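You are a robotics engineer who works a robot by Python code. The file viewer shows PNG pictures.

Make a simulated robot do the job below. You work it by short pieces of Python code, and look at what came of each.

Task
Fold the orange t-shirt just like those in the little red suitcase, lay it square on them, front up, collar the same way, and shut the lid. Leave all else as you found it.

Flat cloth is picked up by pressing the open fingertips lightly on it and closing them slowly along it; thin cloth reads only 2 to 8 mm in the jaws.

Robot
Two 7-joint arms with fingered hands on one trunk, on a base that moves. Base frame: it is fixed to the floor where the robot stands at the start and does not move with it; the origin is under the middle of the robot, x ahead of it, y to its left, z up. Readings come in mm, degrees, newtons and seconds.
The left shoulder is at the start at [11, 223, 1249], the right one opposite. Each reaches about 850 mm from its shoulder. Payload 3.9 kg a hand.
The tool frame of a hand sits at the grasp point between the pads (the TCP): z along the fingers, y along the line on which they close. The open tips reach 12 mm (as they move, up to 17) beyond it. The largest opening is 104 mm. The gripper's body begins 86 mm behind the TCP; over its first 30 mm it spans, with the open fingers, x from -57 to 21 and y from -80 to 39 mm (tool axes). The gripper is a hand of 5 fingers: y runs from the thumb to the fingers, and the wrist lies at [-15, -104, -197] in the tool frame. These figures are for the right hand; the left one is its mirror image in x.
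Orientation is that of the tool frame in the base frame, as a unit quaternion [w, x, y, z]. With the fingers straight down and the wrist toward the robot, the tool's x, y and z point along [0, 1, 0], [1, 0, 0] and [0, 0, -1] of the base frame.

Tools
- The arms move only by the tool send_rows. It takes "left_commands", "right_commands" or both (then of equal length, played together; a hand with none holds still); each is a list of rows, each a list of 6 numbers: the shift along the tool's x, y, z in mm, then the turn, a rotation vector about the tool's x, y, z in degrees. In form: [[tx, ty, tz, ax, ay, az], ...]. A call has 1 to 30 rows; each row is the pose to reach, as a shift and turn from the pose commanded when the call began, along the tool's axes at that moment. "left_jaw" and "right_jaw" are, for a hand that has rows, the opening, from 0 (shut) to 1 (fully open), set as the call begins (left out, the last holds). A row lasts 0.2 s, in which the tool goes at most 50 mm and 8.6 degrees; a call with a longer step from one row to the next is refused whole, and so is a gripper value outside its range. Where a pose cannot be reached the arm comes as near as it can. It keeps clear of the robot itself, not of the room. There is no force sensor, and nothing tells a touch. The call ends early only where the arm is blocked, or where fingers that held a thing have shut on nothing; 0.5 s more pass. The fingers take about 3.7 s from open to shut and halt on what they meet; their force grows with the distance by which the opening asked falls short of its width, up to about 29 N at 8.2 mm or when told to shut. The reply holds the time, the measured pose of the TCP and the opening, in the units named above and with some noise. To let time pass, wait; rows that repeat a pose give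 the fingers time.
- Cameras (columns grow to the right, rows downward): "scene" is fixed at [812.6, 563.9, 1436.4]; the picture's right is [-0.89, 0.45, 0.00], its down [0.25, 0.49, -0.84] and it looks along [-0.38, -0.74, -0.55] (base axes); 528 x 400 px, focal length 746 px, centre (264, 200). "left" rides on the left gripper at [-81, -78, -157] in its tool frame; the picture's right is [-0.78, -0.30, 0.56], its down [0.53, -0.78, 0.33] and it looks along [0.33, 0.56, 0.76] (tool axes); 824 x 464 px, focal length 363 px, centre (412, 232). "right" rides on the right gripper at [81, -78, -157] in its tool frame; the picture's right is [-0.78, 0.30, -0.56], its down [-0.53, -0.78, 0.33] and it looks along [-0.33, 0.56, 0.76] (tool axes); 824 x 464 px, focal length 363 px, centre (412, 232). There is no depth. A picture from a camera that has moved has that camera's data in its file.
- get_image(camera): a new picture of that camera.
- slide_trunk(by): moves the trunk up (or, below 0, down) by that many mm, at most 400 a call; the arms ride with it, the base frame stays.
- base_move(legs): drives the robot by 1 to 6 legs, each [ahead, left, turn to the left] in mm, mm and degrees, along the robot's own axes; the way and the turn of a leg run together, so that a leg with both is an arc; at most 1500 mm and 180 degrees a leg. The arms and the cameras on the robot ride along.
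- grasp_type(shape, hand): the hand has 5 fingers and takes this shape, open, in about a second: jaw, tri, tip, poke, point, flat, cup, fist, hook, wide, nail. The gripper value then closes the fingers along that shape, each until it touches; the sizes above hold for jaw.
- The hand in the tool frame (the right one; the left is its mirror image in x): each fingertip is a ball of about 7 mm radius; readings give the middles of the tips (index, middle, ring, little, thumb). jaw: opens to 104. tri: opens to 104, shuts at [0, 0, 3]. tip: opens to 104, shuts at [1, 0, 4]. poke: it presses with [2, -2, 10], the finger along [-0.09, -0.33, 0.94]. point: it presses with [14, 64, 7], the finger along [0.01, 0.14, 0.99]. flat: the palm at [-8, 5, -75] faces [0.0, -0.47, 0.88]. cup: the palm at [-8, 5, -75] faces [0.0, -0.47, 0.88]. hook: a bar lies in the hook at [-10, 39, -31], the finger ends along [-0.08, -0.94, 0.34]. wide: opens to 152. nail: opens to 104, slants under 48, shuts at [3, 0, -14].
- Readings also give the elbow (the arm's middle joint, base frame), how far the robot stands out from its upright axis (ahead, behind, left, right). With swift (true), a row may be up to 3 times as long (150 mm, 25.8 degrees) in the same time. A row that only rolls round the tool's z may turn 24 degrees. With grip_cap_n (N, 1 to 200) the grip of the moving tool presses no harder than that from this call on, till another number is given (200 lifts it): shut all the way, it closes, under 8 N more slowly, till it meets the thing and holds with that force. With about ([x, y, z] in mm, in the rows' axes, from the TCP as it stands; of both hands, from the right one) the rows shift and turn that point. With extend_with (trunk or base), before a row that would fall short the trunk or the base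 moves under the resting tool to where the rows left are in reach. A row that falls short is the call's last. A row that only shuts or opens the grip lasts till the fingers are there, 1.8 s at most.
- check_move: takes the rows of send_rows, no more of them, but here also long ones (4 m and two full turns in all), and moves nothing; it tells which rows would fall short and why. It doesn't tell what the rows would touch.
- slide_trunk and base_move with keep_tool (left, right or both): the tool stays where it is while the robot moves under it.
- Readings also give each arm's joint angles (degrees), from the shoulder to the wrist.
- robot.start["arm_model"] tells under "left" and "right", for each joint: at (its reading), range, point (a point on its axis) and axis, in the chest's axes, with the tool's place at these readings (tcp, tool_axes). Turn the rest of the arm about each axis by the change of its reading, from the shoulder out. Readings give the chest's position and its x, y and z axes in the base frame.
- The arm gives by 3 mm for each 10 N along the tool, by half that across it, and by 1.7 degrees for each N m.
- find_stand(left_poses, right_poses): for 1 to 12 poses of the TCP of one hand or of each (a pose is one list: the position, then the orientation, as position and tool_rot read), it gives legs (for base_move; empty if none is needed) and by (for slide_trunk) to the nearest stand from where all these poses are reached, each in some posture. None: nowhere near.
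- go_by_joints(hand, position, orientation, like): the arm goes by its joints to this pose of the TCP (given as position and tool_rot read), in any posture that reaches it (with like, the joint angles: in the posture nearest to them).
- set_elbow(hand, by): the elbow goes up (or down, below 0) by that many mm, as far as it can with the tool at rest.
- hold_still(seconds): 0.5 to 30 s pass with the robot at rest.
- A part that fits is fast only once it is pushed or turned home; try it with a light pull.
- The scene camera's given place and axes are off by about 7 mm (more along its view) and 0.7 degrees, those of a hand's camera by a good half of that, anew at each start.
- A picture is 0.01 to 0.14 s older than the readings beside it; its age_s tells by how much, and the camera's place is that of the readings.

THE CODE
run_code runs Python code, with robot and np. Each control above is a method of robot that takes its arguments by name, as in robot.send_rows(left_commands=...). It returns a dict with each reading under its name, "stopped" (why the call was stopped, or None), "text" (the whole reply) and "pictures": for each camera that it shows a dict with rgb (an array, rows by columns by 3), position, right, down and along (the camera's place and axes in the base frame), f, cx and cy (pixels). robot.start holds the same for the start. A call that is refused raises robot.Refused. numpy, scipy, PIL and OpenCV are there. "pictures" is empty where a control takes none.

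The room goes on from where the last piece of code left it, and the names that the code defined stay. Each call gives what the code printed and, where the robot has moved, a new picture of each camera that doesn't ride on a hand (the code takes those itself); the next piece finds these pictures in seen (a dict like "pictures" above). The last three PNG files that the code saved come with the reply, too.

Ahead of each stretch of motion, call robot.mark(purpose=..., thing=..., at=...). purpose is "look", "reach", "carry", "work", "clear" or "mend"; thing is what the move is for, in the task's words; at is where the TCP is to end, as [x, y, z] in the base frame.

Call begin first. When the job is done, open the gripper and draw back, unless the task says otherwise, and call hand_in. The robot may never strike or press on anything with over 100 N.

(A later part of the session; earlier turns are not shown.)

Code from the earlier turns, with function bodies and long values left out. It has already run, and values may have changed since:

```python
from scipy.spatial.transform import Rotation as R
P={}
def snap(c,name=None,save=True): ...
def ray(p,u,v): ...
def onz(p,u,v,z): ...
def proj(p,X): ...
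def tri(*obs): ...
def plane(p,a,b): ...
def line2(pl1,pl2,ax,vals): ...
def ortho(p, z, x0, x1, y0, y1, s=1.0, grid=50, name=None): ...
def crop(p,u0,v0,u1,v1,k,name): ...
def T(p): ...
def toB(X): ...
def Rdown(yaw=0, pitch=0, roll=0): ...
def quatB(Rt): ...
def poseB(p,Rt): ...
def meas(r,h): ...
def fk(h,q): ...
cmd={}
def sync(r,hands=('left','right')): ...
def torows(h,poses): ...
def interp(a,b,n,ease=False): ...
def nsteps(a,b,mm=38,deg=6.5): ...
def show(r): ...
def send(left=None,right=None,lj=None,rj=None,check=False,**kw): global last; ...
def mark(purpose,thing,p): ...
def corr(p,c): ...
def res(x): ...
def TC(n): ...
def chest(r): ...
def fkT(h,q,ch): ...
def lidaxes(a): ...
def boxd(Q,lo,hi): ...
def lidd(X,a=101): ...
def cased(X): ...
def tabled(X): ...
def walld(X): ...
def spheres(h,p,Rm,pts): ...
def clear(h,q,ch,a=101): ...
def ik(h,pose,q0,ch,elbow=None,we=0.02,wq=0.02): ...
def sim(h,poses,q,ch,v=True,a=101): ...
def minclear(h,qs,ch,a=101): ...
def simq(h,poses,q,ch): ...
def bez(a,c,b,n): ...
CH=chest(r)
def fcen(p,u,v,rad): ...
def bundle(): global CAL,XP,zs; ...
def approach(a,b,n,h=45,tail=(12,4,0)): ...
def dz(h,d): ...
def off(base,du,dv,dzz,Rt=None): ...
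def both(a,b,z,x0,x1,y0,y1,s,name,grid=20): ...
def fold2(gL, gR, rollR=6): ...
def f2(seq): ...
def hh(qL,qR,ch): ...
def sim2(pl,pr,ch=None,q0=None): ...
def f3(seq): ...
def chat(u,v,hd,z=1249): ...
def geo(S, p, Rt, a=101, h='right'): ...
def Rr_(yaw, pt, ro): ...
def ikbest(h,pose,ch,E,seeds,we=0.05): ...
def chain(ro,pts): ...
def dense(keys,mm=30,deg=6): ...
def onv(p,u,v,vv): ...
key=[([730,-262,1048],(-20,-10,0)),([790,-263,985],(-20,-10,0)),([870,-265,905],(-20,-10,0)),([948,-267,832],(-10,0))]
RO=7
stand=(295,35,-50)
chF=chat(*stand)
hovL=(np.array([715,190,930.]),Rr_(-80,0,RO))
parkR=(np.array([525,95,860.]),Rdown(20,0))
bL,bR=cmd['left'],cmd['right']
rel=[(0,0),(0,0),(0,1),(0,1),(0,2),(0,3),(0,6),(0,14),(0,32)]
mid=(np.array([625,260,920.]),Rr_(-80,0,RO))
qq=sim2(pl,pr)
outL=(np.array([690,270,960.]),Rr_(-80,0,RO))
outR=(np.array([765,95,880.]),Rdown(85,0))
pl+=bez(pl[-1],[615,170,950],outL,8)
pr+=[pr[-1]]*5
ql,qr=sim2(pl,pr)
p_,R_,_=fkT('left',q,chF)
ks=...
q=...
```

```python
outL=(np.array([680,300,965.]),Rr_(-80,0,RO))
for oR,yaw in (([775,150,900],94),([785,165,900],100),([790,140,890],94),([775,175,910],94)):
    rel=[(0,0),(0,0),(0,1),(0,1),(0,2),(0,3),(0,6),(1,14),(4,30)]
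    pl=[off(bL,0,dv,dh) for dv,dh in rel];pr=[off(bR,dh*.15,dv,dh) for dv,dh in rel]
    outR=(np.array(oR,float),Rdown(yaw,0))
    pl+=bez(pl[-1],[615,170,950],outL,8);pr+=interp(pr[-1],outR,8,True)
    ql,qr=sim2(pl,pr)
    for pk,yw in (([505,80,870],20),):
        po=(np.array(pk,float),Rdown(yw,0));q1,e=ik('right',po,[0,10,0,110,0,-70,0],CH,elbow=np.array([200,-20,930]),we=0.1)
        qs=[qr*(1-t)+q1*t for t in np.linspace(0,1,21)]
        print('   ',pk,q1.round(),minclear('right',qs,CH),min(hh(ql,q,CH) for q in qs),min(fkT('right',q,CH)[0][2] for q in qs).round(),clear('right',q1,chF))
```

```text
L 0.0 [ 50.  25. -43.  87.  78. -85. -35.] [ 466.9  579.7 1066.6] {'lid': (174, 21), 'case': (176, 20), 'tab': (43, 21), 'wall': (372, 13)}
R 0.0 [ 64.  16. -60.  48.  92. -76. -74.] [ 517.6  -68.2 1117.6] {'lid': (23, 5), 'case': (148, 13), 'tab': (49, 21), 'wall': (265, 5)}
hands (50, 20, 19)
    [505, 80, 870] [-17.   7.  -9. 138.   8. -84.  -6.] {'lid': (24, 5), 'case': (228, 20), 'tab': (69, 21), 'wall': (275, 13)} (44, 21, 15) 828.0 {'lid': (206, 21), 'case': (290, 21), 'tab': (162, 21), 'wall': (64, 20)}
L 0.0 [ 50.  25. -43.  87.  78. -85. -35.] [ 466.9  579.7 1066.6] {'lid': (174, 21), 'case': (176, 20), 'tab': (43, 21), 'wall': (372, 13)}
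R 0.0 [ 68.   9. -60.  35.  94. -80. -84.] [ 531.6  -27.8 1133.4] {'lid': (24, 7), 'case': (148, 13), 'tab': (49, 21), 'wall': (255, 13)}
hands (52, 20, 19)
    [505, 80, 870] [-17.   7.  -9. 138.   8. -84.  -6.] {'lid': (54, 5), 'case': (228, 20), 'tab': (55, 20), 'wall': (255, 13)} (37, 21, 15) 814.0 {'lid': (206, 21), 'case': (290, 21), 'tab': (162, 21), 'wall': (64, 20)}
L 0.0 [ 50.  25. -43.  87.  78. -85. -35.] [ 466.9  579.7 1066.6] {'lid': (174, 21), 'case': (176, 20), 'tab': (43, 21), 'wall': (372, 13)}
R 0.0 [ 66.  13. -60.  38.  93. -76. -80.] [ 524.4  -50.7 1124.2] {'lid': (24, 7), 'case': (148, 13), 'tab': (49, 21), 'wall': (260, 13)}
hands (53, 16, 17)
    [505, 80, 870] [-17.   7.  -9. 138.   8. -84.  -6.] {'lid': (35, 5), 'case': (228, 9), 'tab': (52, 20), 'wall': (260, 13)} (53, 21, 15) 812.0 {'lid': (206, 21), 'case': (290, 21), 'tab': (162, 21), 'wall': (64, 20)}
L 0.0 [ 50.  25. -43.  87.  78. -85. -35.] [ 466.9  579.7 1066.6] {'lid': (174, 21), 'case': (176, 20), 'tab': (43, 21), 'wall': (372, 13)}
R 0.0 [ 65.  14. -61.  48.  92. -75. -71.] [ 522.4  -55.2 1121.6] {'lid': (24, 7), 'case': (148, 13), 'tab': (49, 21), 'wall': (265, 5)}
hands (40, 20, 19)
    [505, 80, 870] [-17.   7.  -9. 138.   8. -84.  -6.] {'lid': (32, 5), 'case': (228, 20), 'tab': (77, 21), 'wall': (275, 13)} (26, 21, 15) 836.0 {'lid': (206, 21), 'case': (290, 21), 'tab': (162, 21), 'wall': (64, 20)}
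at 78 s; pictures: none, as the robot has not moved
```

```python
outR=(np.array([785,163,912.]),Rdown(97,0))
rel=[(0,0),(0,0),(0,1),(0,1),(0,2),(0,3),(0,6),(1,14),(4,30)]
pl=[off(bL,0,dv,dh) for dv,dh in rel];pr=[off(bR,dh*.2,dv,dh) for dv,dh in rel]
pl+=bez(pl[-1],[615,170,950],outL,8);pr+=interp(pr[-1],outR,8,True)
ql,qr=sim2(pl,pr)
t=send(left=pl,right=pr,check=True)
if 'every row is in reach' in t:
    mark('clear','orange t-shirt',outR[0])
    r=send(left=pl,right=pr,lj=0.46,rj=0.38)
    snap('left','L23');snap('right','R23');both('L23','R23',795,540,860,0,400,2,'o1',50)
    ql,qr=np.array(r['left_joint angles']),np.array(r['right_joint angles']);CH=chest(r)
    for pk,yw,pt in (([530,75,915],20,10),([545,85,930],20,15),([520,75,900],20,0)):
        po=(np.array(pk,float),Rdown(yw,pt));q1,e=ik('right',po,[0,10,0,110,0,-70,0],CH,elbow=np.array([200,-20,930]),we=0.1)
        qs=[qr*(1-t)+q1*t for t in np.linspace(0,1,21)];ps=np.array([fkT('right',q,CH)[0] for q in qs])
        print('   ',pk,round(e),q1.round(),minclear('right',qs,CH),min(hh(ql,q,CH) for q in qs),ps[ps[:,2].argmin()],clear('right',q1,chF))
```

```text
L 0.0 [ 50.  25. -43.  87.  78. -85. -35.] [ 466.9  579.7 1066.6] {'lid': (174, 21), 'case': (176, 20), 'tab': (43, 21), 'wall': (372, 13)}
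R 0.0 [ 67.  12. -60.  40.  93. -78. -78.] [ 529.   -43.2 1132.1] {'lid': (25, 7), 'case': (148, 13), 'tab': (49, 21), 'wall': (260, 13)}
hands (51, 20, 19)
every row is in reach
t 82.7 stopped None base [220.1 231.9] 0.1 chest [ 189.9  230.9 1249.7]
  left [679.4 299.5 966.1] open 46.7 err [-0.6 -0.5  1.1] 0.1 elbow [ 466.4  580.4 1065. ] q [ 49.8  25.  -42.3  88.2  77.8 -85.1 -34. ]
  right [785.6 162.9 911.9] open 39.7 err [ 0.6 -0.1 -0.1] 0.3 elbow [ 528.4  -47.6 1132. ] q [ 67.   12.7 -60.7  42.   93.8 -78.2 -77.6]
    [530, 75, 915] 1 [-16.   6.  -5. 143.  13. -80.  -9.] {'lid': (36, 5), 'case': (236, 20), 'tab': (95, 21), 'wall': (261, 13)} (18, 21, 15) [655.  250.  852.3] {'lid': (191, 21), 'case': (302, 21), 'tab': (198, 21), 'wall': (47, 20)}
    [545, 85, 930] 1 [-16.   6.  -6. 143.  13. -75.  -8.] {'lid': (36, 5), 'case': (243, 8), 'tab': (97, 21), 'wall': (261, 13)} (15, 21, 15) [659.5 253.4 853.5] {'lid': (174, 21), 'case': (298, 21), 'tab': (206, 21), 'wall': (44, 20)}
    [520, 75, 900] 0 [-11.   6.  -7. 141.  10. -92.  -7.] {'lid': (36, 5), 'case': (229, 20), 'tab': (93, 21), 'wall': (261, 13)} (19, 21, 15) [640.1 239.7 852.2] {'lid': (196, 21), 'case': (295, 21), 'tab': (182, 21), 'wall': (51, 20)}
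at 83 s; pictures: scene, L23.png, R23.png, o1.png
```

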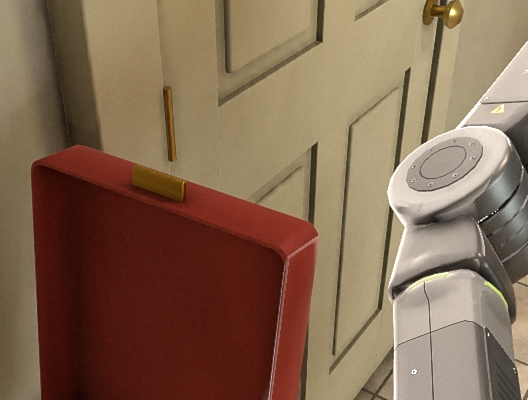

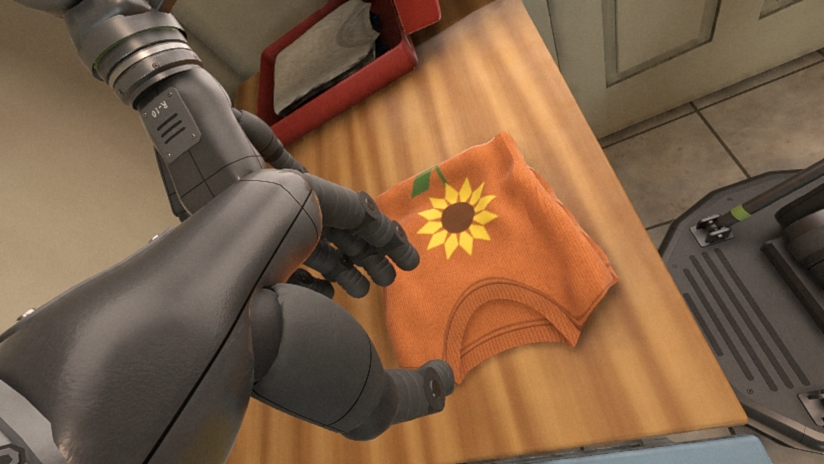

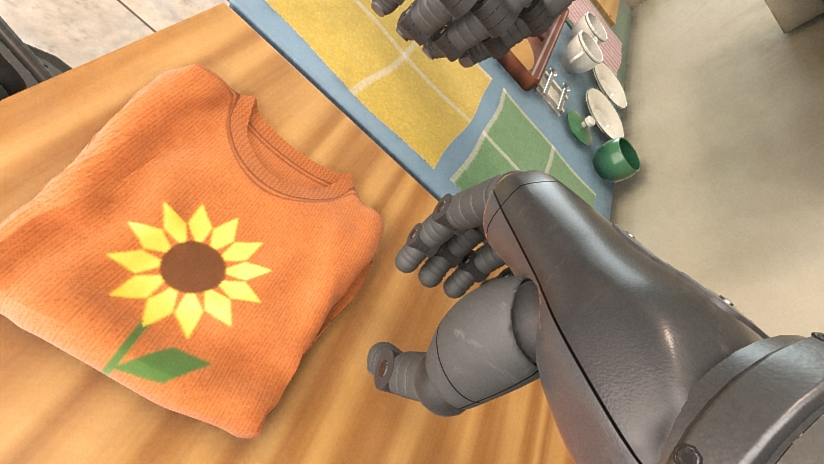

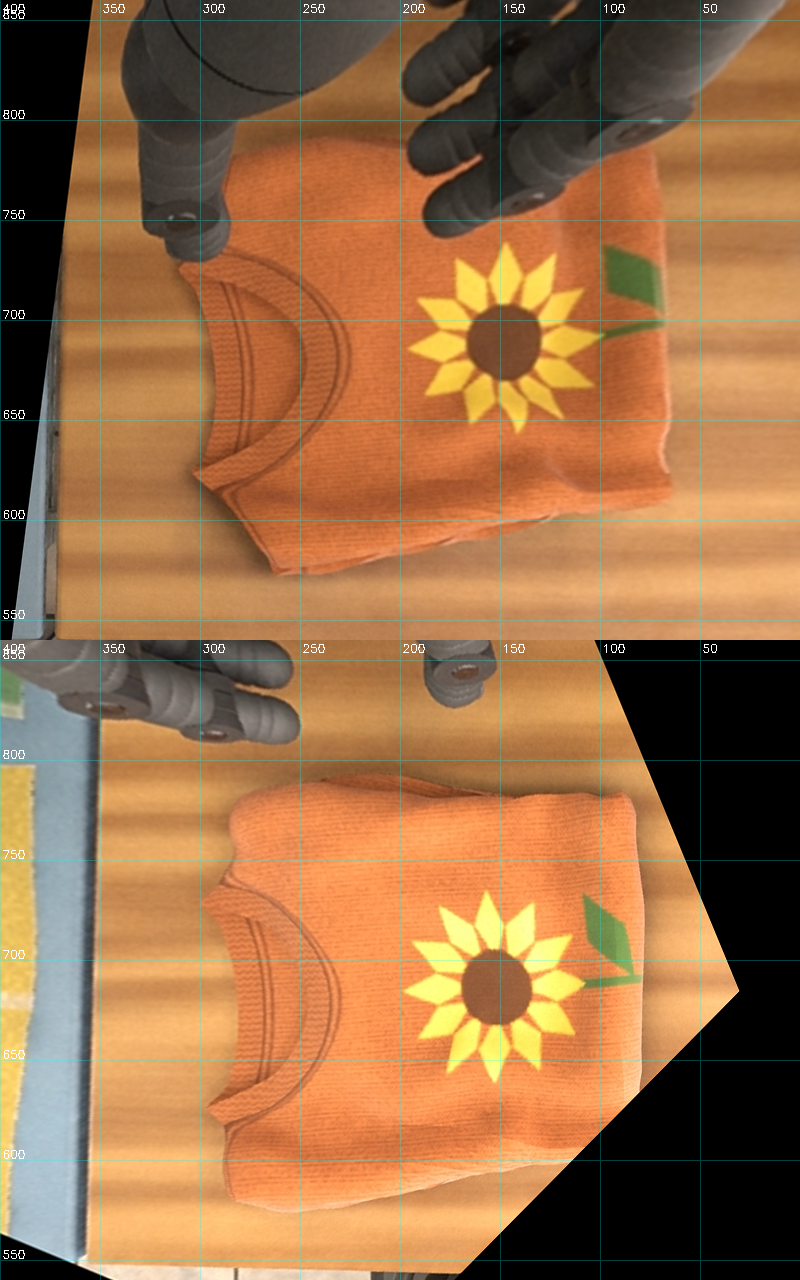

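```python
a,b=TC('L23'),TC('R23')
for n,pa,pb in [('flower',(458,217),(192,266)),('colN',(576,348),(254,97)),('colF',(461,385),(350,174)),('shN',(620,280),(198,64)),('leaftip',(411,197),(209,363)),('neckfront',(497,279),(255,181))]:
    print(n,tri((a,*pa),(b,*pb)))
crop(P['L23'],360,110,640,400,3.5,'c1');crop(P['R23'],0,40,400,450,2.4,'c2')
```

```text
flower (array([686.1, 150.8, 799.2]), [array([ 0.6, -0.5]), array([1.4, 0.4])])
colN (array([622.6, 303.5, 784.8]), [array([ 0. , -0.1]), array([0.1, 0.1])])
colF (array([729.2, 310.2, 780.7]), [array([-0.5,  0.3]), array([-0.5, -0.1])])
shN (array([580.9, 270.8, 811.1]), [array([-8.6,  6.6]), array([-11. ,  -7.2])])
leaftip (array([731.8, 107.2, 807.8]), [array([ 0.3, -0.2]), array([0.7, 0.1])])
neckfront (array([670.7, 230.3, 794.5]), [array([-3.5,  2.4]), array([-5.2, -2. ])])
at 83 s; pictures: c1.png, c2.png
```

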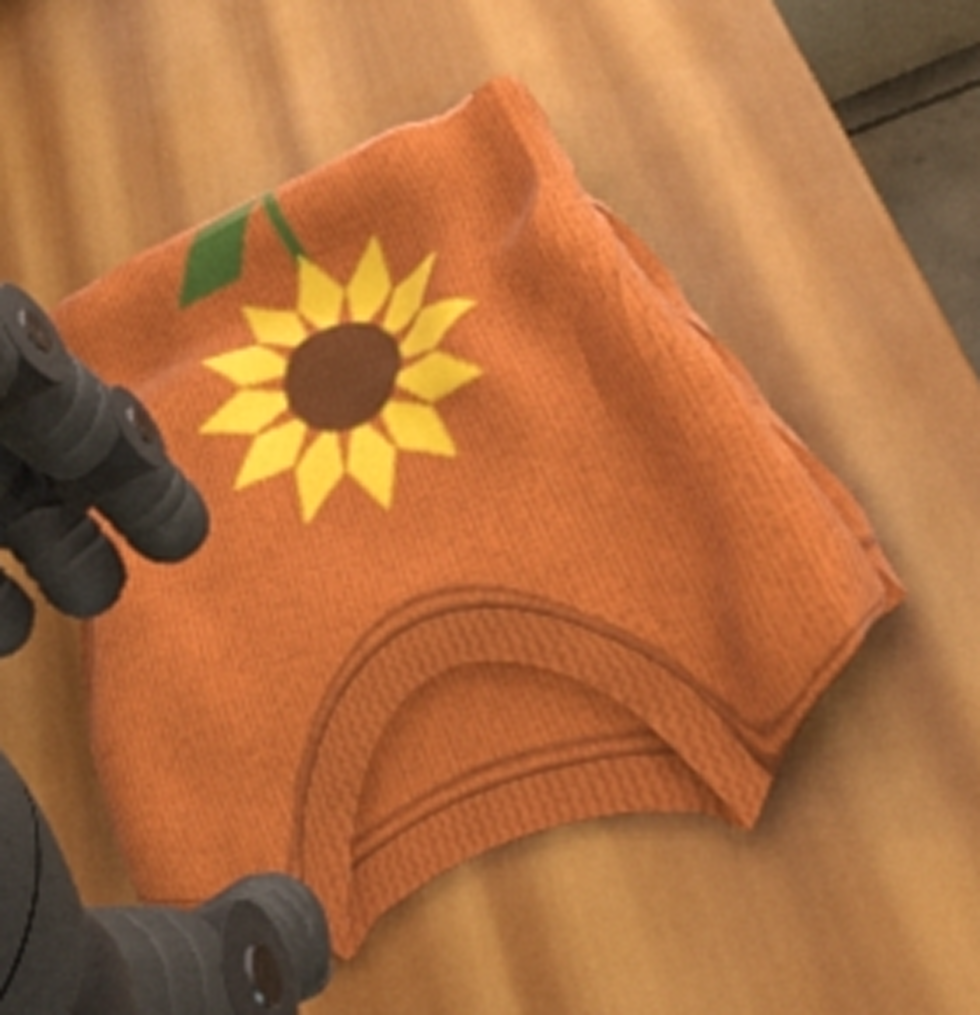

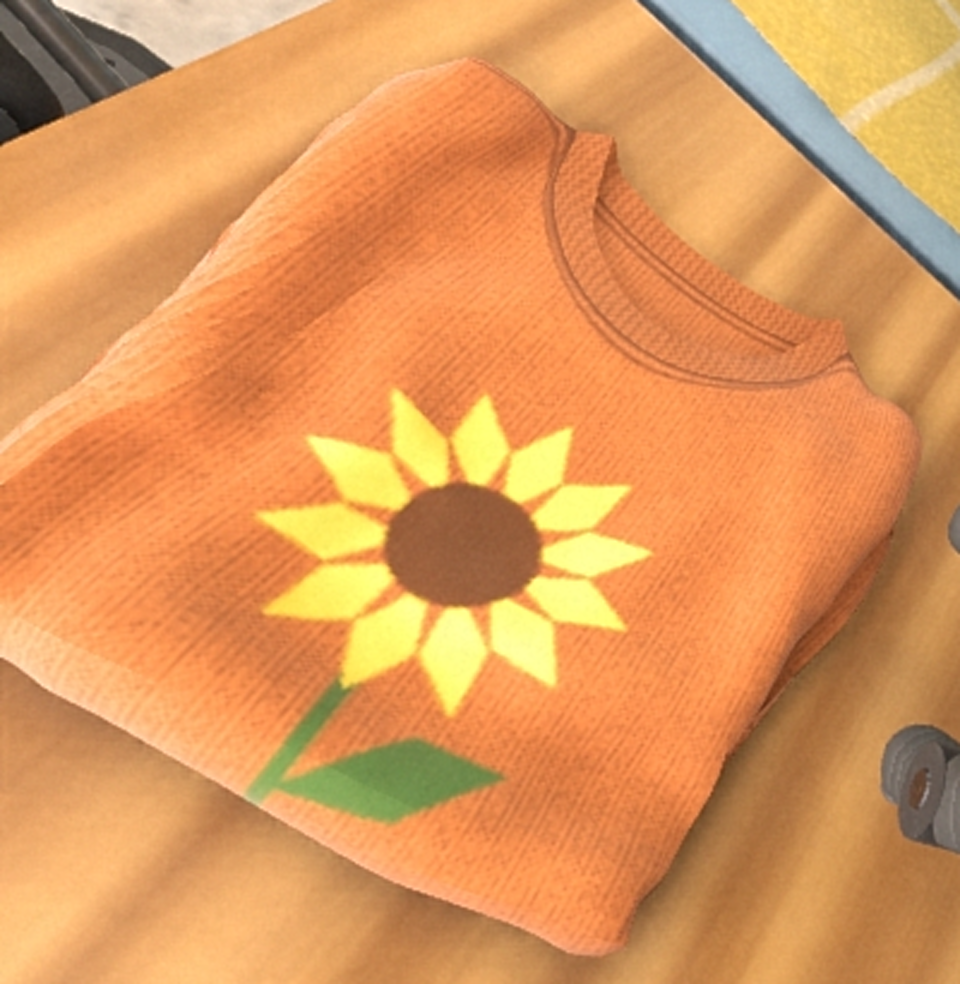

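```python
for dzE in (-60,-85):
    q=qr.copy();el0=fkT('right',q,CH)[2][3]
    for k in range(10):
        el=fkT('right',q,CH)[2][3]
        if el[2]<el0[2]+dzE:break
        q,e=ik('right',cmd['right'],q,CH,elbow=el+[-3,12,-12],we=0.1)
    park=(np.array([520,75,895.]),Rdown(20,0))
    qs,e=simq('right',bez(cmd['right'],[640,90,930],park,13),q,CH)
    print(el0,fkT('right',q,CH)[2][3],q.round(),'->',qs[-1].round(),fkT('right',qs[-1],CH)[2][3],minclear('right',qs,CH),clear('right',qs[-1],chF))
qs,e=simq('right',bez(cmd['right'],[600,200,930],park,13),qr,CH)
print('no set_elbow',qs[-1].round(),fkT('right',qs[-1],CH)[2][3],minclear('right',qs,CH),clear('right',qs[-1],chF))
for pk,yw,pt in (([520,40,900],20,0),([500,0,890],10,0),([500,20,890],0,0)):
  for el in ([200,-20,930],[200,-80,930]):
    po=(np.array(pk,float),Rdown(yw,pt));q1,e=ik('right',po,[0,10,0,110,0,-70,0],CH,elbow=np.array(el),we=0.1)
    qs=[qr*(1-t)+q1*t for t in np.linspace(0,1,21)];ps=np.array([fkT('right',q,CH)[0] for q in qs])
    print('   ',pk,round(e),q1.round(),minclear('right',qs,CH)['lid'],min(hh(ql,q,CH) for q in qs),ps[ps[:,2].argmin()],clear('right',q1,chF)['wall'])
```

```text
[ 529.1  -48.2 1131.1] [ 509.4   63.3 1090.7] [  57.  -11.   15.   42.   19. -101.  -93.] -> [-12. -23.   7. 140.   1. -93. -38.] [181.7 132.8 950.5] {'lid': (89, 13), 'case': (225, 20), 'tab': (136, 21), 'wall': (293, 13)} {'lid': (197, 21), 'case': (294, 21), 'tab': (178, 21), 'wall': (51, 20)}
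[ 529.1  -48.2 1131.1] [ 509.4   63.3 1090.7] [  57.  -11.   15.   42.   19. -101.  -93.] -> [-12. -23.   7. 140.   1. -93. -38.] [181.7 132.8 950.5] {'lid': (89, 13), 'case': (225, 20), 'tab': (136, 21), 'wall': (293, 13)} {'lid': (197, 21), 'case': (294, 21), 'tab': (178, 21), 'wall': (51, 20)}
no set_elbow [ 20.  55. -54. 140.  19. -74.  51.] [ 306.5 -251.3 1062.8] {'lid': (16, 5), 'case': (226, 20), 'tab': (136, 21), 'wall': (97, 5)} {'lid': (197, 21), 'case': (294, 21), 'tab': (178, 21), 'wall': (7, 5)}
    [520, 40, 900] 0 [-12.   5.   2. 141.  16. -92. -13.] (36, 5) (18, 21, 15) [659.4 240.7 867.9] (28, 20)
    [520, 40, 900] 0 [-12.  16.  -3. 141.  20. -89.  -2.] (36, 5) (45, 21, 17) [636.4 206.5 850.9] (28, 20)
    [500, 0, 890] 1 [-18.   3.   9. 143.  15. -89. -12.] (36, 5) (19, 21, 17) [658.3 246.7 867. ] (17, 20)
    [500, 0, 890] 1 [-20.  15.   4. 143.  17. -85.   1.] (36, 5) (48, 20, 19) [621.9 198.1 842.4] (17, 20)
    [500, 20, 890] 1 [-19.   5.  -2. 144.   1. -88.   6.] (36, 5) (29, 21, 15) [626.  234.  839.5] (30, 20)
    [500, 20, 890] 1 [-18.  17.  -8. 144.   3. -87.  18.] (36, 5) (56, 20, 19) [610.4 187.8 819.5] (30, 20)
at 83 s; pictures: none, as the robot has not moved
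```

```python
park=(np.array([520,65,905.]),Rdown(20,0))
q1,e=ik('right',park,[0,10,0,110,0,-70,0],CH,elbow=np.array([200,-70,930]),we=0.1)
qs=[qr*(1-t)+q1*t for t in np.linspace(0,1,21)];ps=np.array([fkT('right',q,CH)[0] for q in qs])
print(q1.round(),minclear('right',qs,CH)['lid'],min(hh(ql,q,CH) for q in qs),ps[ps[:,2].argmin()],clear('right',q1,chF))
mark('clear','orange t-shirt',park[0])
pb=poseB(*park)
r=robot.go_by_joints(hand='right',position=pb[:3],orientation=pb[3:],like=[float(x) for x in q1]);last=r;cmd['right']=park;show(r);CH=chest(r)
print(clear('right',r['right_joint angles'],chF),r['stands out'])
snap('left','L24');snap('right','R24');both('L24','R24',797,540,860,0,400,2,'o1',20)
```

```text
[-10.  14.  -9. 141.  15. -91.   1.] (36, 5) (40, 21, 15) [631.4 212.  847.7] {'lid': (203, 21), 'case': (304, 21), 'tab': (191, 21), 'wall': (44, 20)}
t 86.4 stopped None base [220.1 231.9] 0.1 chest [ 187.4  231.1 1248.9]
  left [678.7 299.4 966.3] open 46.7 err [-1.3 -0.6  1.3] 0.0 elbow [ 467.3  579.9 1065. ] q [ 49.9  24.9 -42.4  87.8  77.8 -85.1 -34.1]
  right [519.7  65.  905.3] open 39.7 err [-0.3  0.   0.3] 0.3 elbow [191.5 -74.9 934. ] q [ -9.8  15.3  -9.3 141.4  15.1 -90.6   2. ]
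{'lid': (204, 21), 'case': (306, 21), 'tab': (192, 21), 'wall': (44, 20)} [540.0, 320.0, 430.0, 370.0]
at 86 s; pictures: scene, L24.png, R24.png, o1.png
```

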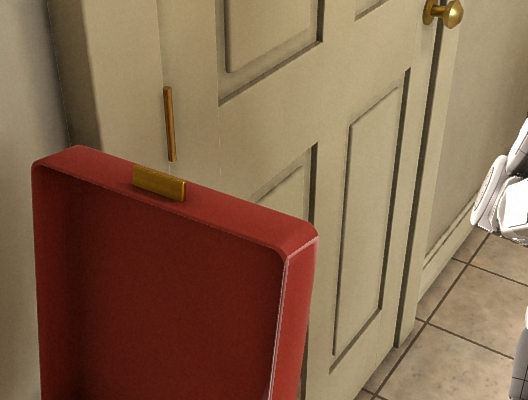

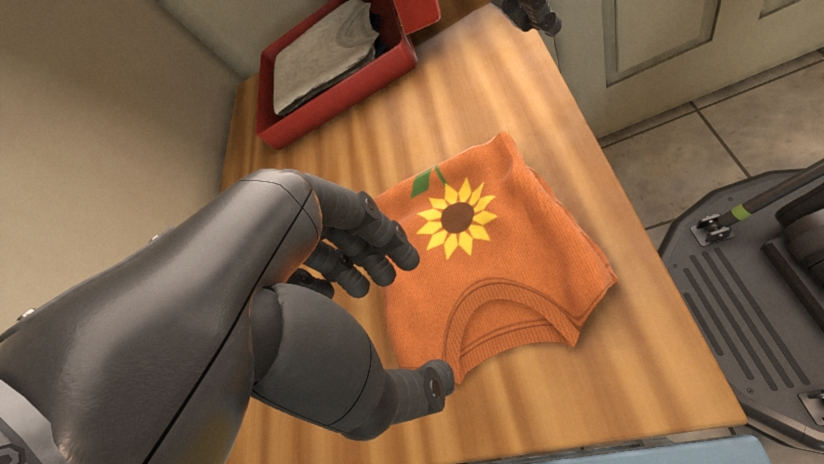

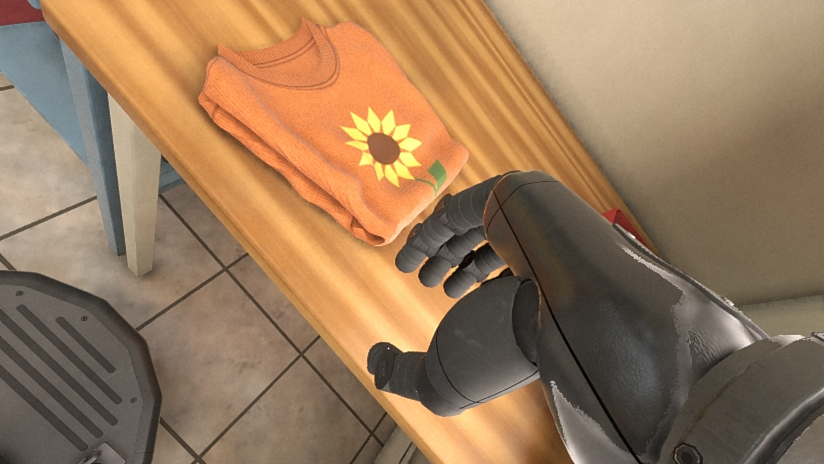

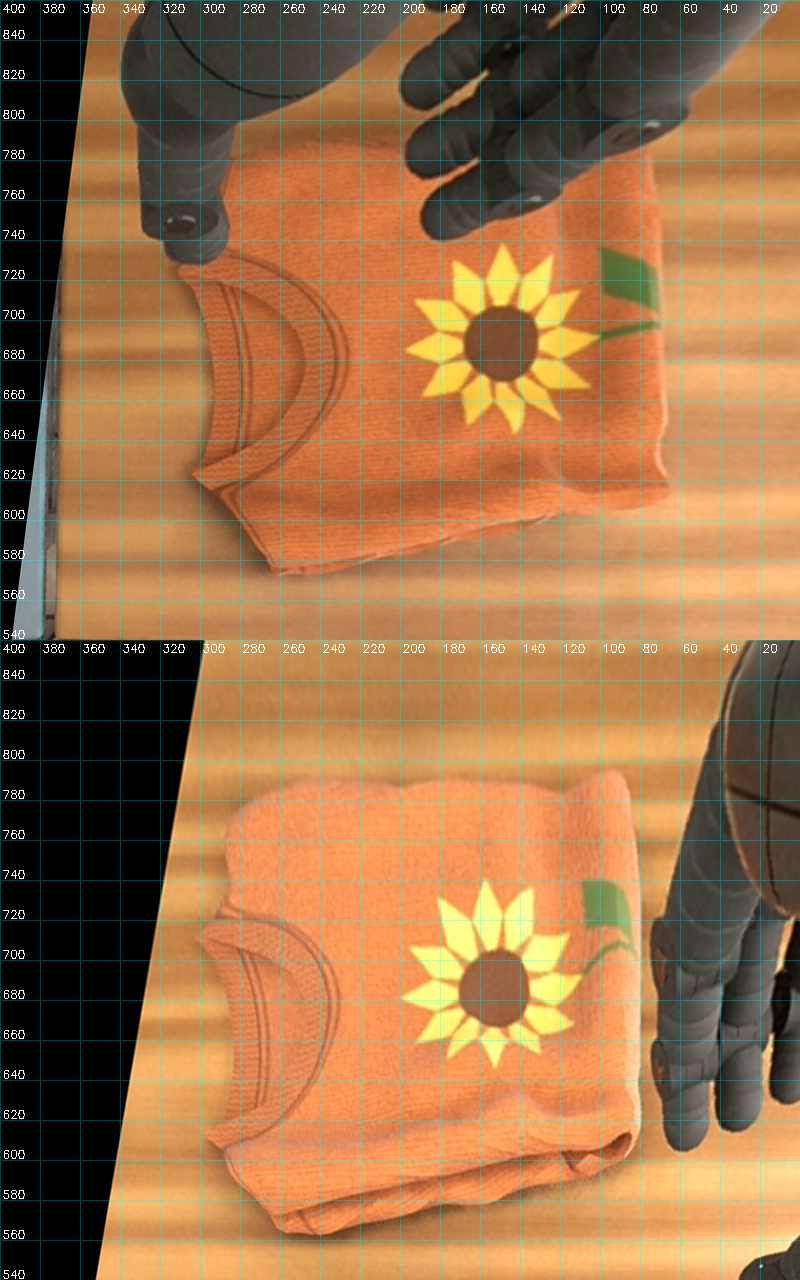

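```python
GL=(np.array([693,89,797.]),Rr_(-88,-1,RO))
pl=bez(cmd['left'],[690,110,930],(GL[0]+[0,0,40],GL[1]),8)+[(GL[0]+[0,0,d],GL[1]) for d in (22,9,2,0)]
qs,e=simq('left',pl,last['left_joint angles'],CH);print(e,qs[-1].round(),minclear('left',qs,CH),min(hh(q,last['right_joint angles'],CH) for q in qs))
t=send(left=pl,check=True)
if 'every row is in reach' in t:
    mark('reach','orange t-shirt',GL[0])
    r=send(left=pl,lj=0.44)
    print(r['left_fingertips'])
    snap('left','L25');snap('right','R25');crop(P['R25'],280,80,520,280,4,'c1')
```

```text
0.005190855641556113 [ 55. -15. -53.  27.  71. -63. -62.] {'lid': (171, 21), 'case': (171, 21), 'tab': (36, 20), 'wall': (344, 13)} (72, 23, 21)
every row is in reach
t 89.2 stopped None base [220.1 231.9] 0.1 chest [ 187.7  229.5 1248.6]
  left [693.   87.8 798. ] open 45.8 err [-0.  -1.2  1. ] 0.2 elbow [ 501.7  369.  1091. ] q [ 59.3 -11.8 -74.9  29.   92.5 -56.7 -59.7]
  right [519.9  64.3 905.4] open 39.7 err [-0.1 -0.7  0.4] 0.1 elbow [192.4 -75.4 933. ] q [ -9.6  15.3  -9.4 141.5  15.1 -90.8   2. ]
[[-5.9, 29.6, 5.0], [10.6, 29.9, 3.9], [27.1, 30.0, -0.4], [41.8, 31.2, -12.3], [0.1, -30.7, 2.7]]
at 89 s; pictures: scene, L25.png, R25.png, c1.png
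```

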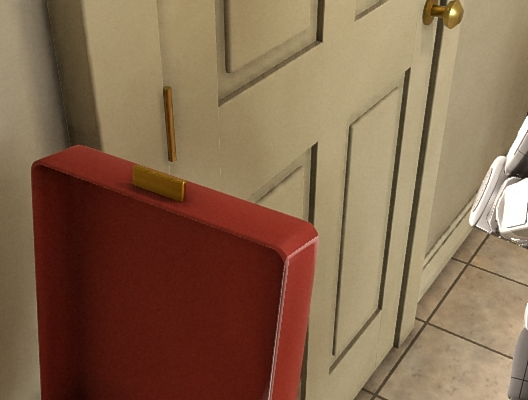

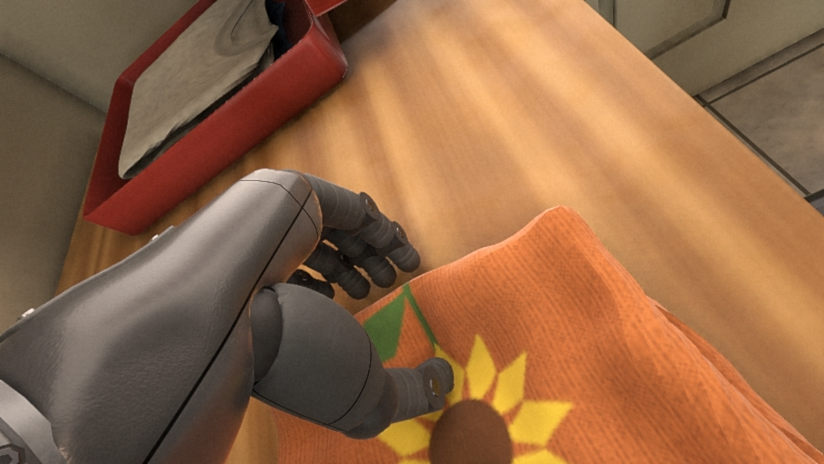

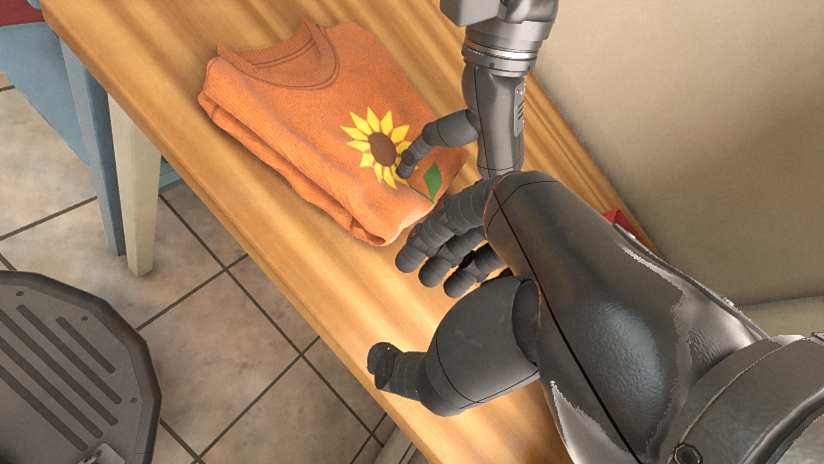

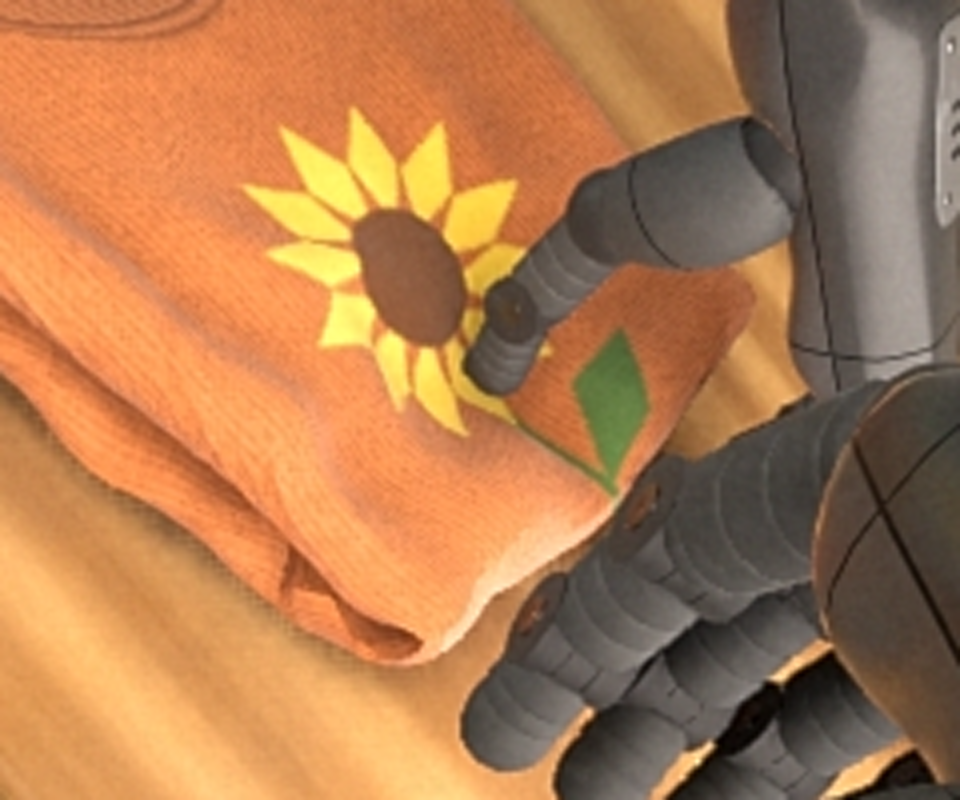

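```python
bL=cmd['left']
pl=[off(bL,0,dv,dh) for dv,dh in [(1,-1),(2,-2),(3,-2),(4,-2),(5,-2),(6,-2),(6,-2),(6,-2),(6,-2),(6,-2)]]
mark('reach','orange t-shirt',pl[-1][0])
r=send(left=pl,lj=0,grip_cap_n=18)
print(r['left_fingertips'])
snap('left','L26');snap('right','R26');crop(P['R26'],280,80,520,280,4,'c1')
```

```text
t 91.6 stopped None base [220.1 231.9] 0.1 chest [ 187.5  229.5 1248.4]
  left [692.5  93.8 795.9] open 0.0 err [-0.5 -1.2  0.9] 0.2 elbow [ 504.9  376.4 1092. ] q [ 60.2 -10.2 -79.5  30.7  97.  -55.4 -59.4]
  right [519.7  64.2 905.3] open 39.7 err [-0.3 -0.8  0.3] 0.1 elbow [192.4 -75.4 933. ] q [ -9.6  15.3  -9.4 141.5  15.1 -90.8   2. ]
[[-4.0, 3.9, 4.3], [10.7, 2.8, 3.9], [27.8, -0.2, -0.2], [41.6, 2.1, -12.0], [1.3, -10.6, 4.0]]
at 92 s; pictures: scene, L26.png, R26.png, c1.png
```

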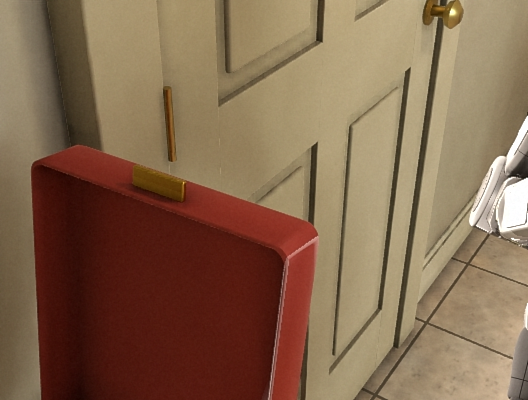

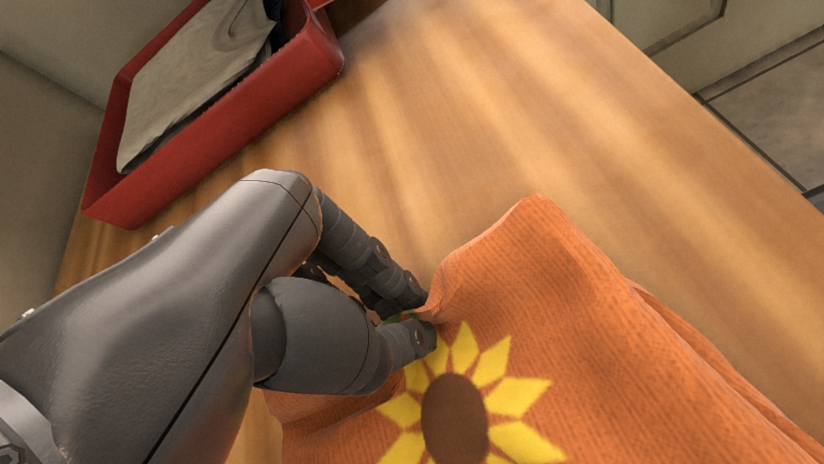

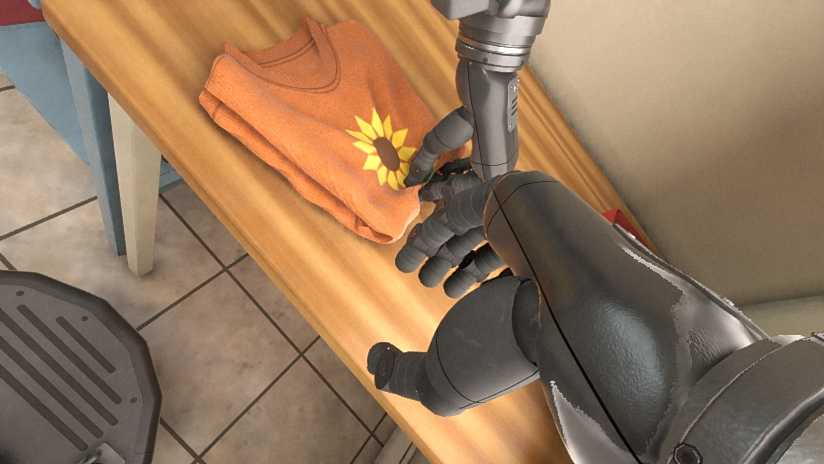

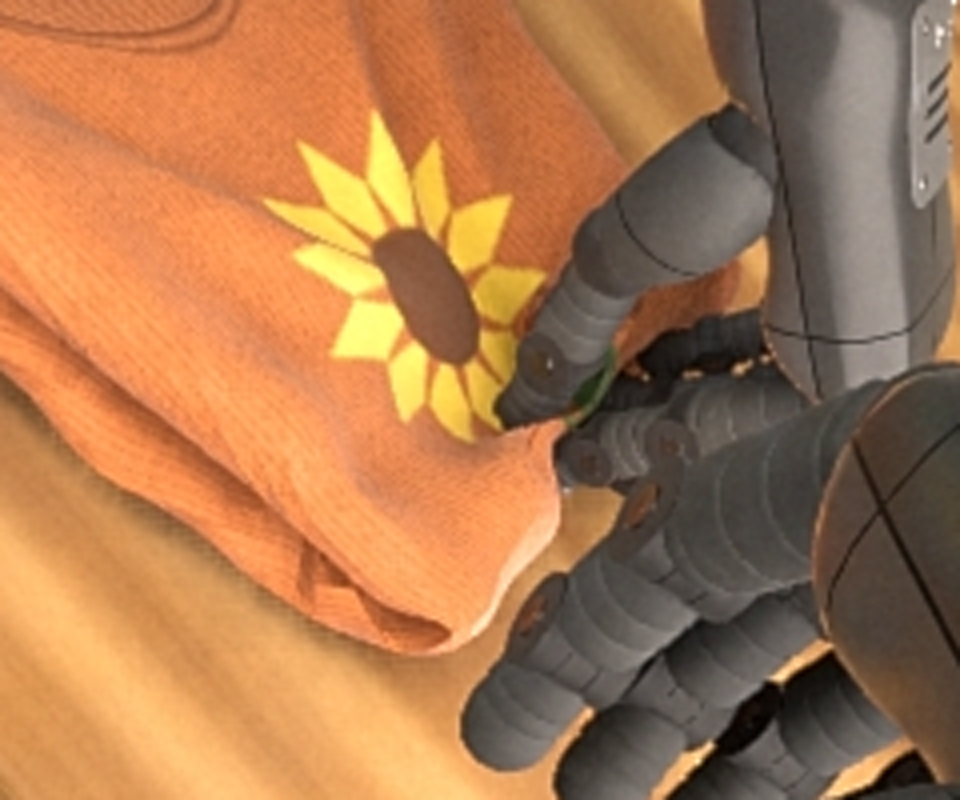

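```python
g4=cmd['left']
pl=[(g4[0]+np.array([0,dv,dh]),Rr_(-88,pt,RO)) for dv,dh,pt in [(2,8,0),(9,21,0),(21,38,0),(37,57,0),(55,77,0),(73,96,0),(87,110,0),(94,117,0)]]
mark('carry','orange t-shirt',[948,-267,832])
r=send(left=pl)
print(r['left_fingertips'])
snap('left','L27');snap('right','R27');crop(P['R27'],160,0,500,260,3,'c1')
```

```text
t 93.7 stopped None base [220.1 231.9] 0.1 chest [ 187.8  230.6 1248.2]
  left [692.3 187.7 913.3] open 0.0 err [-0.7 -1.3  1.3] 0.2 elbow [ 528.2  521.8 1137. ] q [ 69.3  15.2 -80.8  68.8  99.1 -60.6 -41.9]
  right [519.9  64.8 905.4] open 39.7 err [-0.1 -0.2  0.4] 0.1 elbow [192.4 -75.4 933. ] q [ -9.6  15.3  -9.3 141.5  15.2 -90.9   2. ]
[[-3.2, 3.7, 4.8], [10.7, 2.8, 3.9], [27.8, -0.3, 0.1], [41.6, 2.1, -12.0], [1.3, -10.6, 4.0]]
at 94 s; pictures: scene, L27.png, R27.png, c1.png
```

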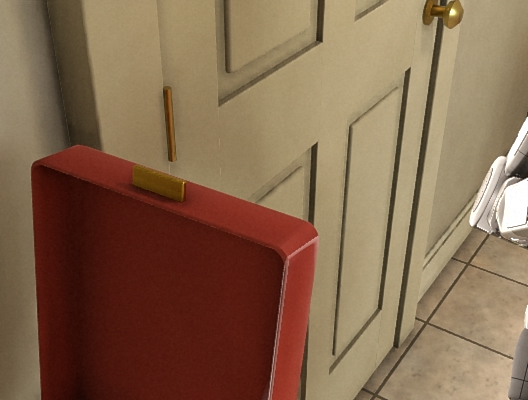

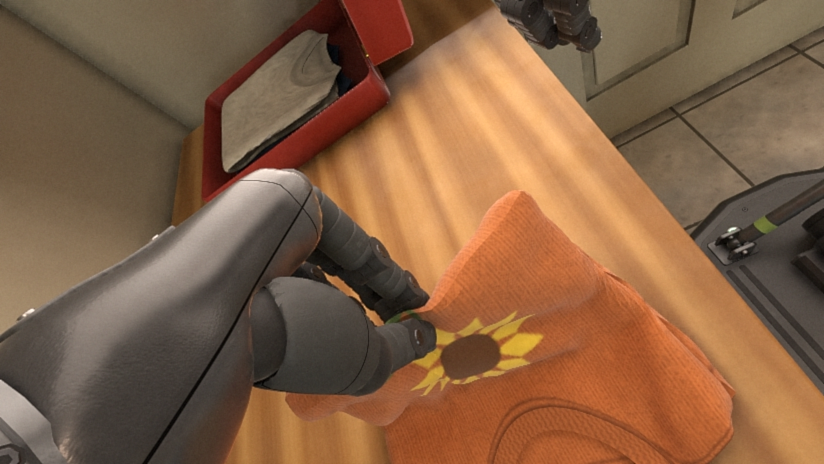

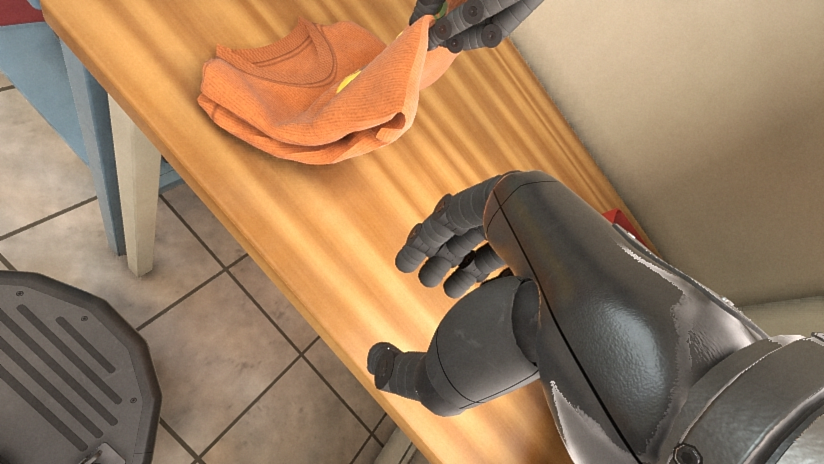

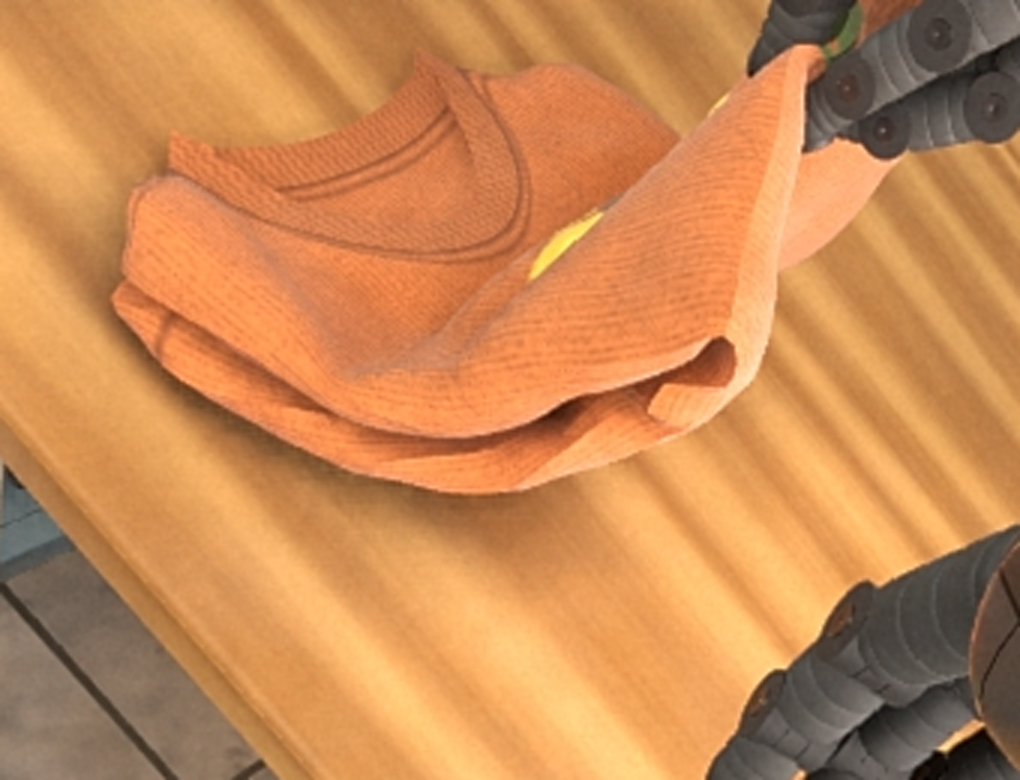

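```python
def spline(keys,ns):
    # smooth path through key poses; ns = rows per leg
    from scipy.interpolate import CubicSpline
    from scipy.spatial.transform import RotationSpline
    ts=np.r_[0,np.cumsum(ns)];cs=CubicSpline(ts,np.array([k[0] for k in keys]),bc_type='natural');rs=RotationSpline(ts,R.from_matrix([k[1] for k in keys]))
    return [(cs(t),rs(t).as_matrix()) for t in range(1,int(ts[-1])+1)]
def steps(h,poses):
    pp=[cmd[h]]+list(poses)
    return max(np.linalg.norm(a[0]-b[0]) for a,b in zip(pp[:-1],pp[1:])).round(1),max(np.degrees(R.from_matrix(a[1].T@b[1]).magnitude()) for a,b in zip(pp[:-1],pp[1:])).round(1)
ks=[cmd['left']]+chain(RO,[([692,245,975],-88,0),([690,305,1035],-80,0),([684,400,1060],-22,-2),([676,485,1062],38,-5),([675,490,1062],42,-5)])
pl=spline(ks,[4,4,9,9,2]);print(steps('left',pl))
q=sim('left',pl,last['left_joint angles'],CH,4)
p_,R_,_=fkT('left',q,chF);print('after drive',p_,[clear('left',q,chat(220+75*s,232-197*s,-50*s)) for s in (.75,1)])
ks=[(p_,R_)]+chain(RO,[([730,-262,1048],1.7,-15),([790,-263,985],1.7,-15),([870,-265,905],1.7,-12),([948,-267,832],1.7,-5)])
for a,b in zip(ks[:-1],ks[1:]):
    qs,e=simq('left',dense([a,b]),q,chF);q=qs[-1];print(b[0],round(e),q.round(),fkT('left',q,chF)[2][3],minclear('left',qs,chF))
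t=send(left=pl,check=True)
```

```text
(np.float64(22.4), np.float64(8.3))
0 [692.8 202.5 927.5] e0.0 elb [ 525.7  532.7 1143.9] [ 70.  17. -80.  70. 100. -62. -42.] {'lid': (288, 21), 'case': (314, 20), 'tab': (168, 20), 'wall': (344, 13)}
4 [691.6 260.2 991.5] e0.0 elb [ 516.   585.7 1174.4] [ 75.  27. -77.  79. 104. -68. -40.] {'lid': (347, 21), 'case': (395, 21), 'tab': (232, 20), 'wall': (347, 13)}
8 [ 689.4  318.  1044.8] e0.0 elb [ 489.6  641.5 1201.4] [ 79.  38. -75.  89. 104. -68. -28.] {'lid': (407, 21), 'case': (472, 21), 'tab': (285, 20), 'wall': (365, 18)}
12 [ 687.   360.8 1061.5] e0.0 elb [ 453.4  686.7 1217.1] [ 81.  49. -76. 101.  93. -62.  -1.] {'lid': (456, 21), 'case': (521, 21), 'tab': (301, 20), 'wall': (365, 20)}
16 [ 684.  400. 1060.] e0.0 elb [ 425.1  712.  1223.9] [ 81.  56. -78. 113.  72. -64.  40.] {'lid': (488, 23), 'case': (567, 21), 'tab': (299, 20), 'wall': (376, 20)}
20 [ 680.2  444.6 1059.9] e0.0 elb [ 417.   718.4 1226.7] [ 82.  57. -78. 118.  59. -80.  75.] {'lid': (490, 23), 'case': (623, 23), 'tab': (298, 20), 'wall': (393, 21)}
24 [ 676.7  480.  1061.8] e0.0 elb [ 420.4  716.1 1228.5] [ 83.  57. -78. 118.  56. -93.  96.] {'lid': (512, 23), 'case': (639, 23), 'tab': (299, 20), 'wall': (402, 21)}
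27 [ 675.  490. 1062.] e0.0 elb [ 422.5  714.5 1228.5] [ 83.  56. -78. 118.  56. -97. 102.] {'lid': (521, 23), 'case': (646, 23), 'tab': (299, 20), 'wall': (406, 21)}
after drive [ 785.8 -148.9 1064.1] [{'lid': (154, 23), 'case': (290, 21), 'tab': (301, 20), 'wall': (277, 21)}, {'lid': (101, 22), 'case': (256, 20), 'tab': (301, 20), 'wall': (183, 23)}]
[ 730. -262. 1048.] 0 [  82.   33.  -77.   97.   62. -102.  113.] [ 774.4   59.2 1217. ] {'lid': (51, 22), 'case': (232, 20), 'tab': (278, 20), 'wall': (59, 23)}
[ 790. -263.  985.] 0 [ 77.  35. -80.  87.  57. -91. 105.] [ 776.3   75.  1193. ] {'lid': (66, 22), 'case': (169, 20), 'tab': (215, 20), 'wall': (58, 23)}
[ 870. -265.  905.] 0 [ 72.  33. -83.  69.  51. -76.  96.] [ 767.6   68.7 1164.6] {'lid': (87, 13), 'case': (91, 20), 'tab': (137, 20), 'wall': (56, 23)}
[ 948. -267.  832.] 0 [ 67.  24. -86.  42.  46. -59.  88.] [ 739.8   29.3 1134.1] {'lid': (117, 8), 'case': (23, 20), 'tab': (69, 20), 'wall': (53, 23)}
every row is in reach
at 94 s; pictures: scene
```

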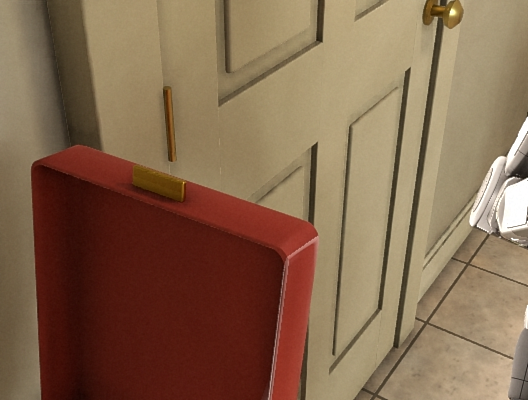

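```python
ks=[cmd['left']]+chain(RO,[([692,245,975],-88,0),([690,305,1035],-80,0),([684,400,1062],-22,-2),([676,480,1064],38,-5),([675,485,1064],42,-5)])
pl=spline(ks,[4,4,10,10,2]);print(steps('left',pl))
mark('carry','orange t-shirt',[948,-267,832])
r=send(left=pl)
print(r['left_fingertips'],r['stands out'])
snap('left','L28');snap('right','R28');
```

```text
(np.float64(22.4), np.float64(7.4))
t 101.0 stopped None base [220.1 231.9] 0.1 chest [ 187.   231.9 1250.7]
  left [ 674.5  484.3 1064.7] open 0.0 err [-0.5 -0.7  0.7] 0.2 elbow [ 429.   711.7 1235. ] q [ 84.6  55.2 -80.1 118.4  56.8 -97.9 103.3]
  right [519.4  65.8 905.7] open 39.7 err [-0.6  0.8  0.7] 0.3 elbow [191.  -75.9 936. ] q [ -9.9  15.3  -9.4 141.2  15.  -90.2   1.8]
[[-3.2, 3.7, 4.8], [10.7, 2.8, 3.9], [27.8, -0.3, 0.1], [41.6, 2.1, -12.0], [2.1, -10.8, 4.5]] [500.0, 320.0, 550.0, 370.0]
at 103 s; pictures: scene, L28.png, R28.png
```

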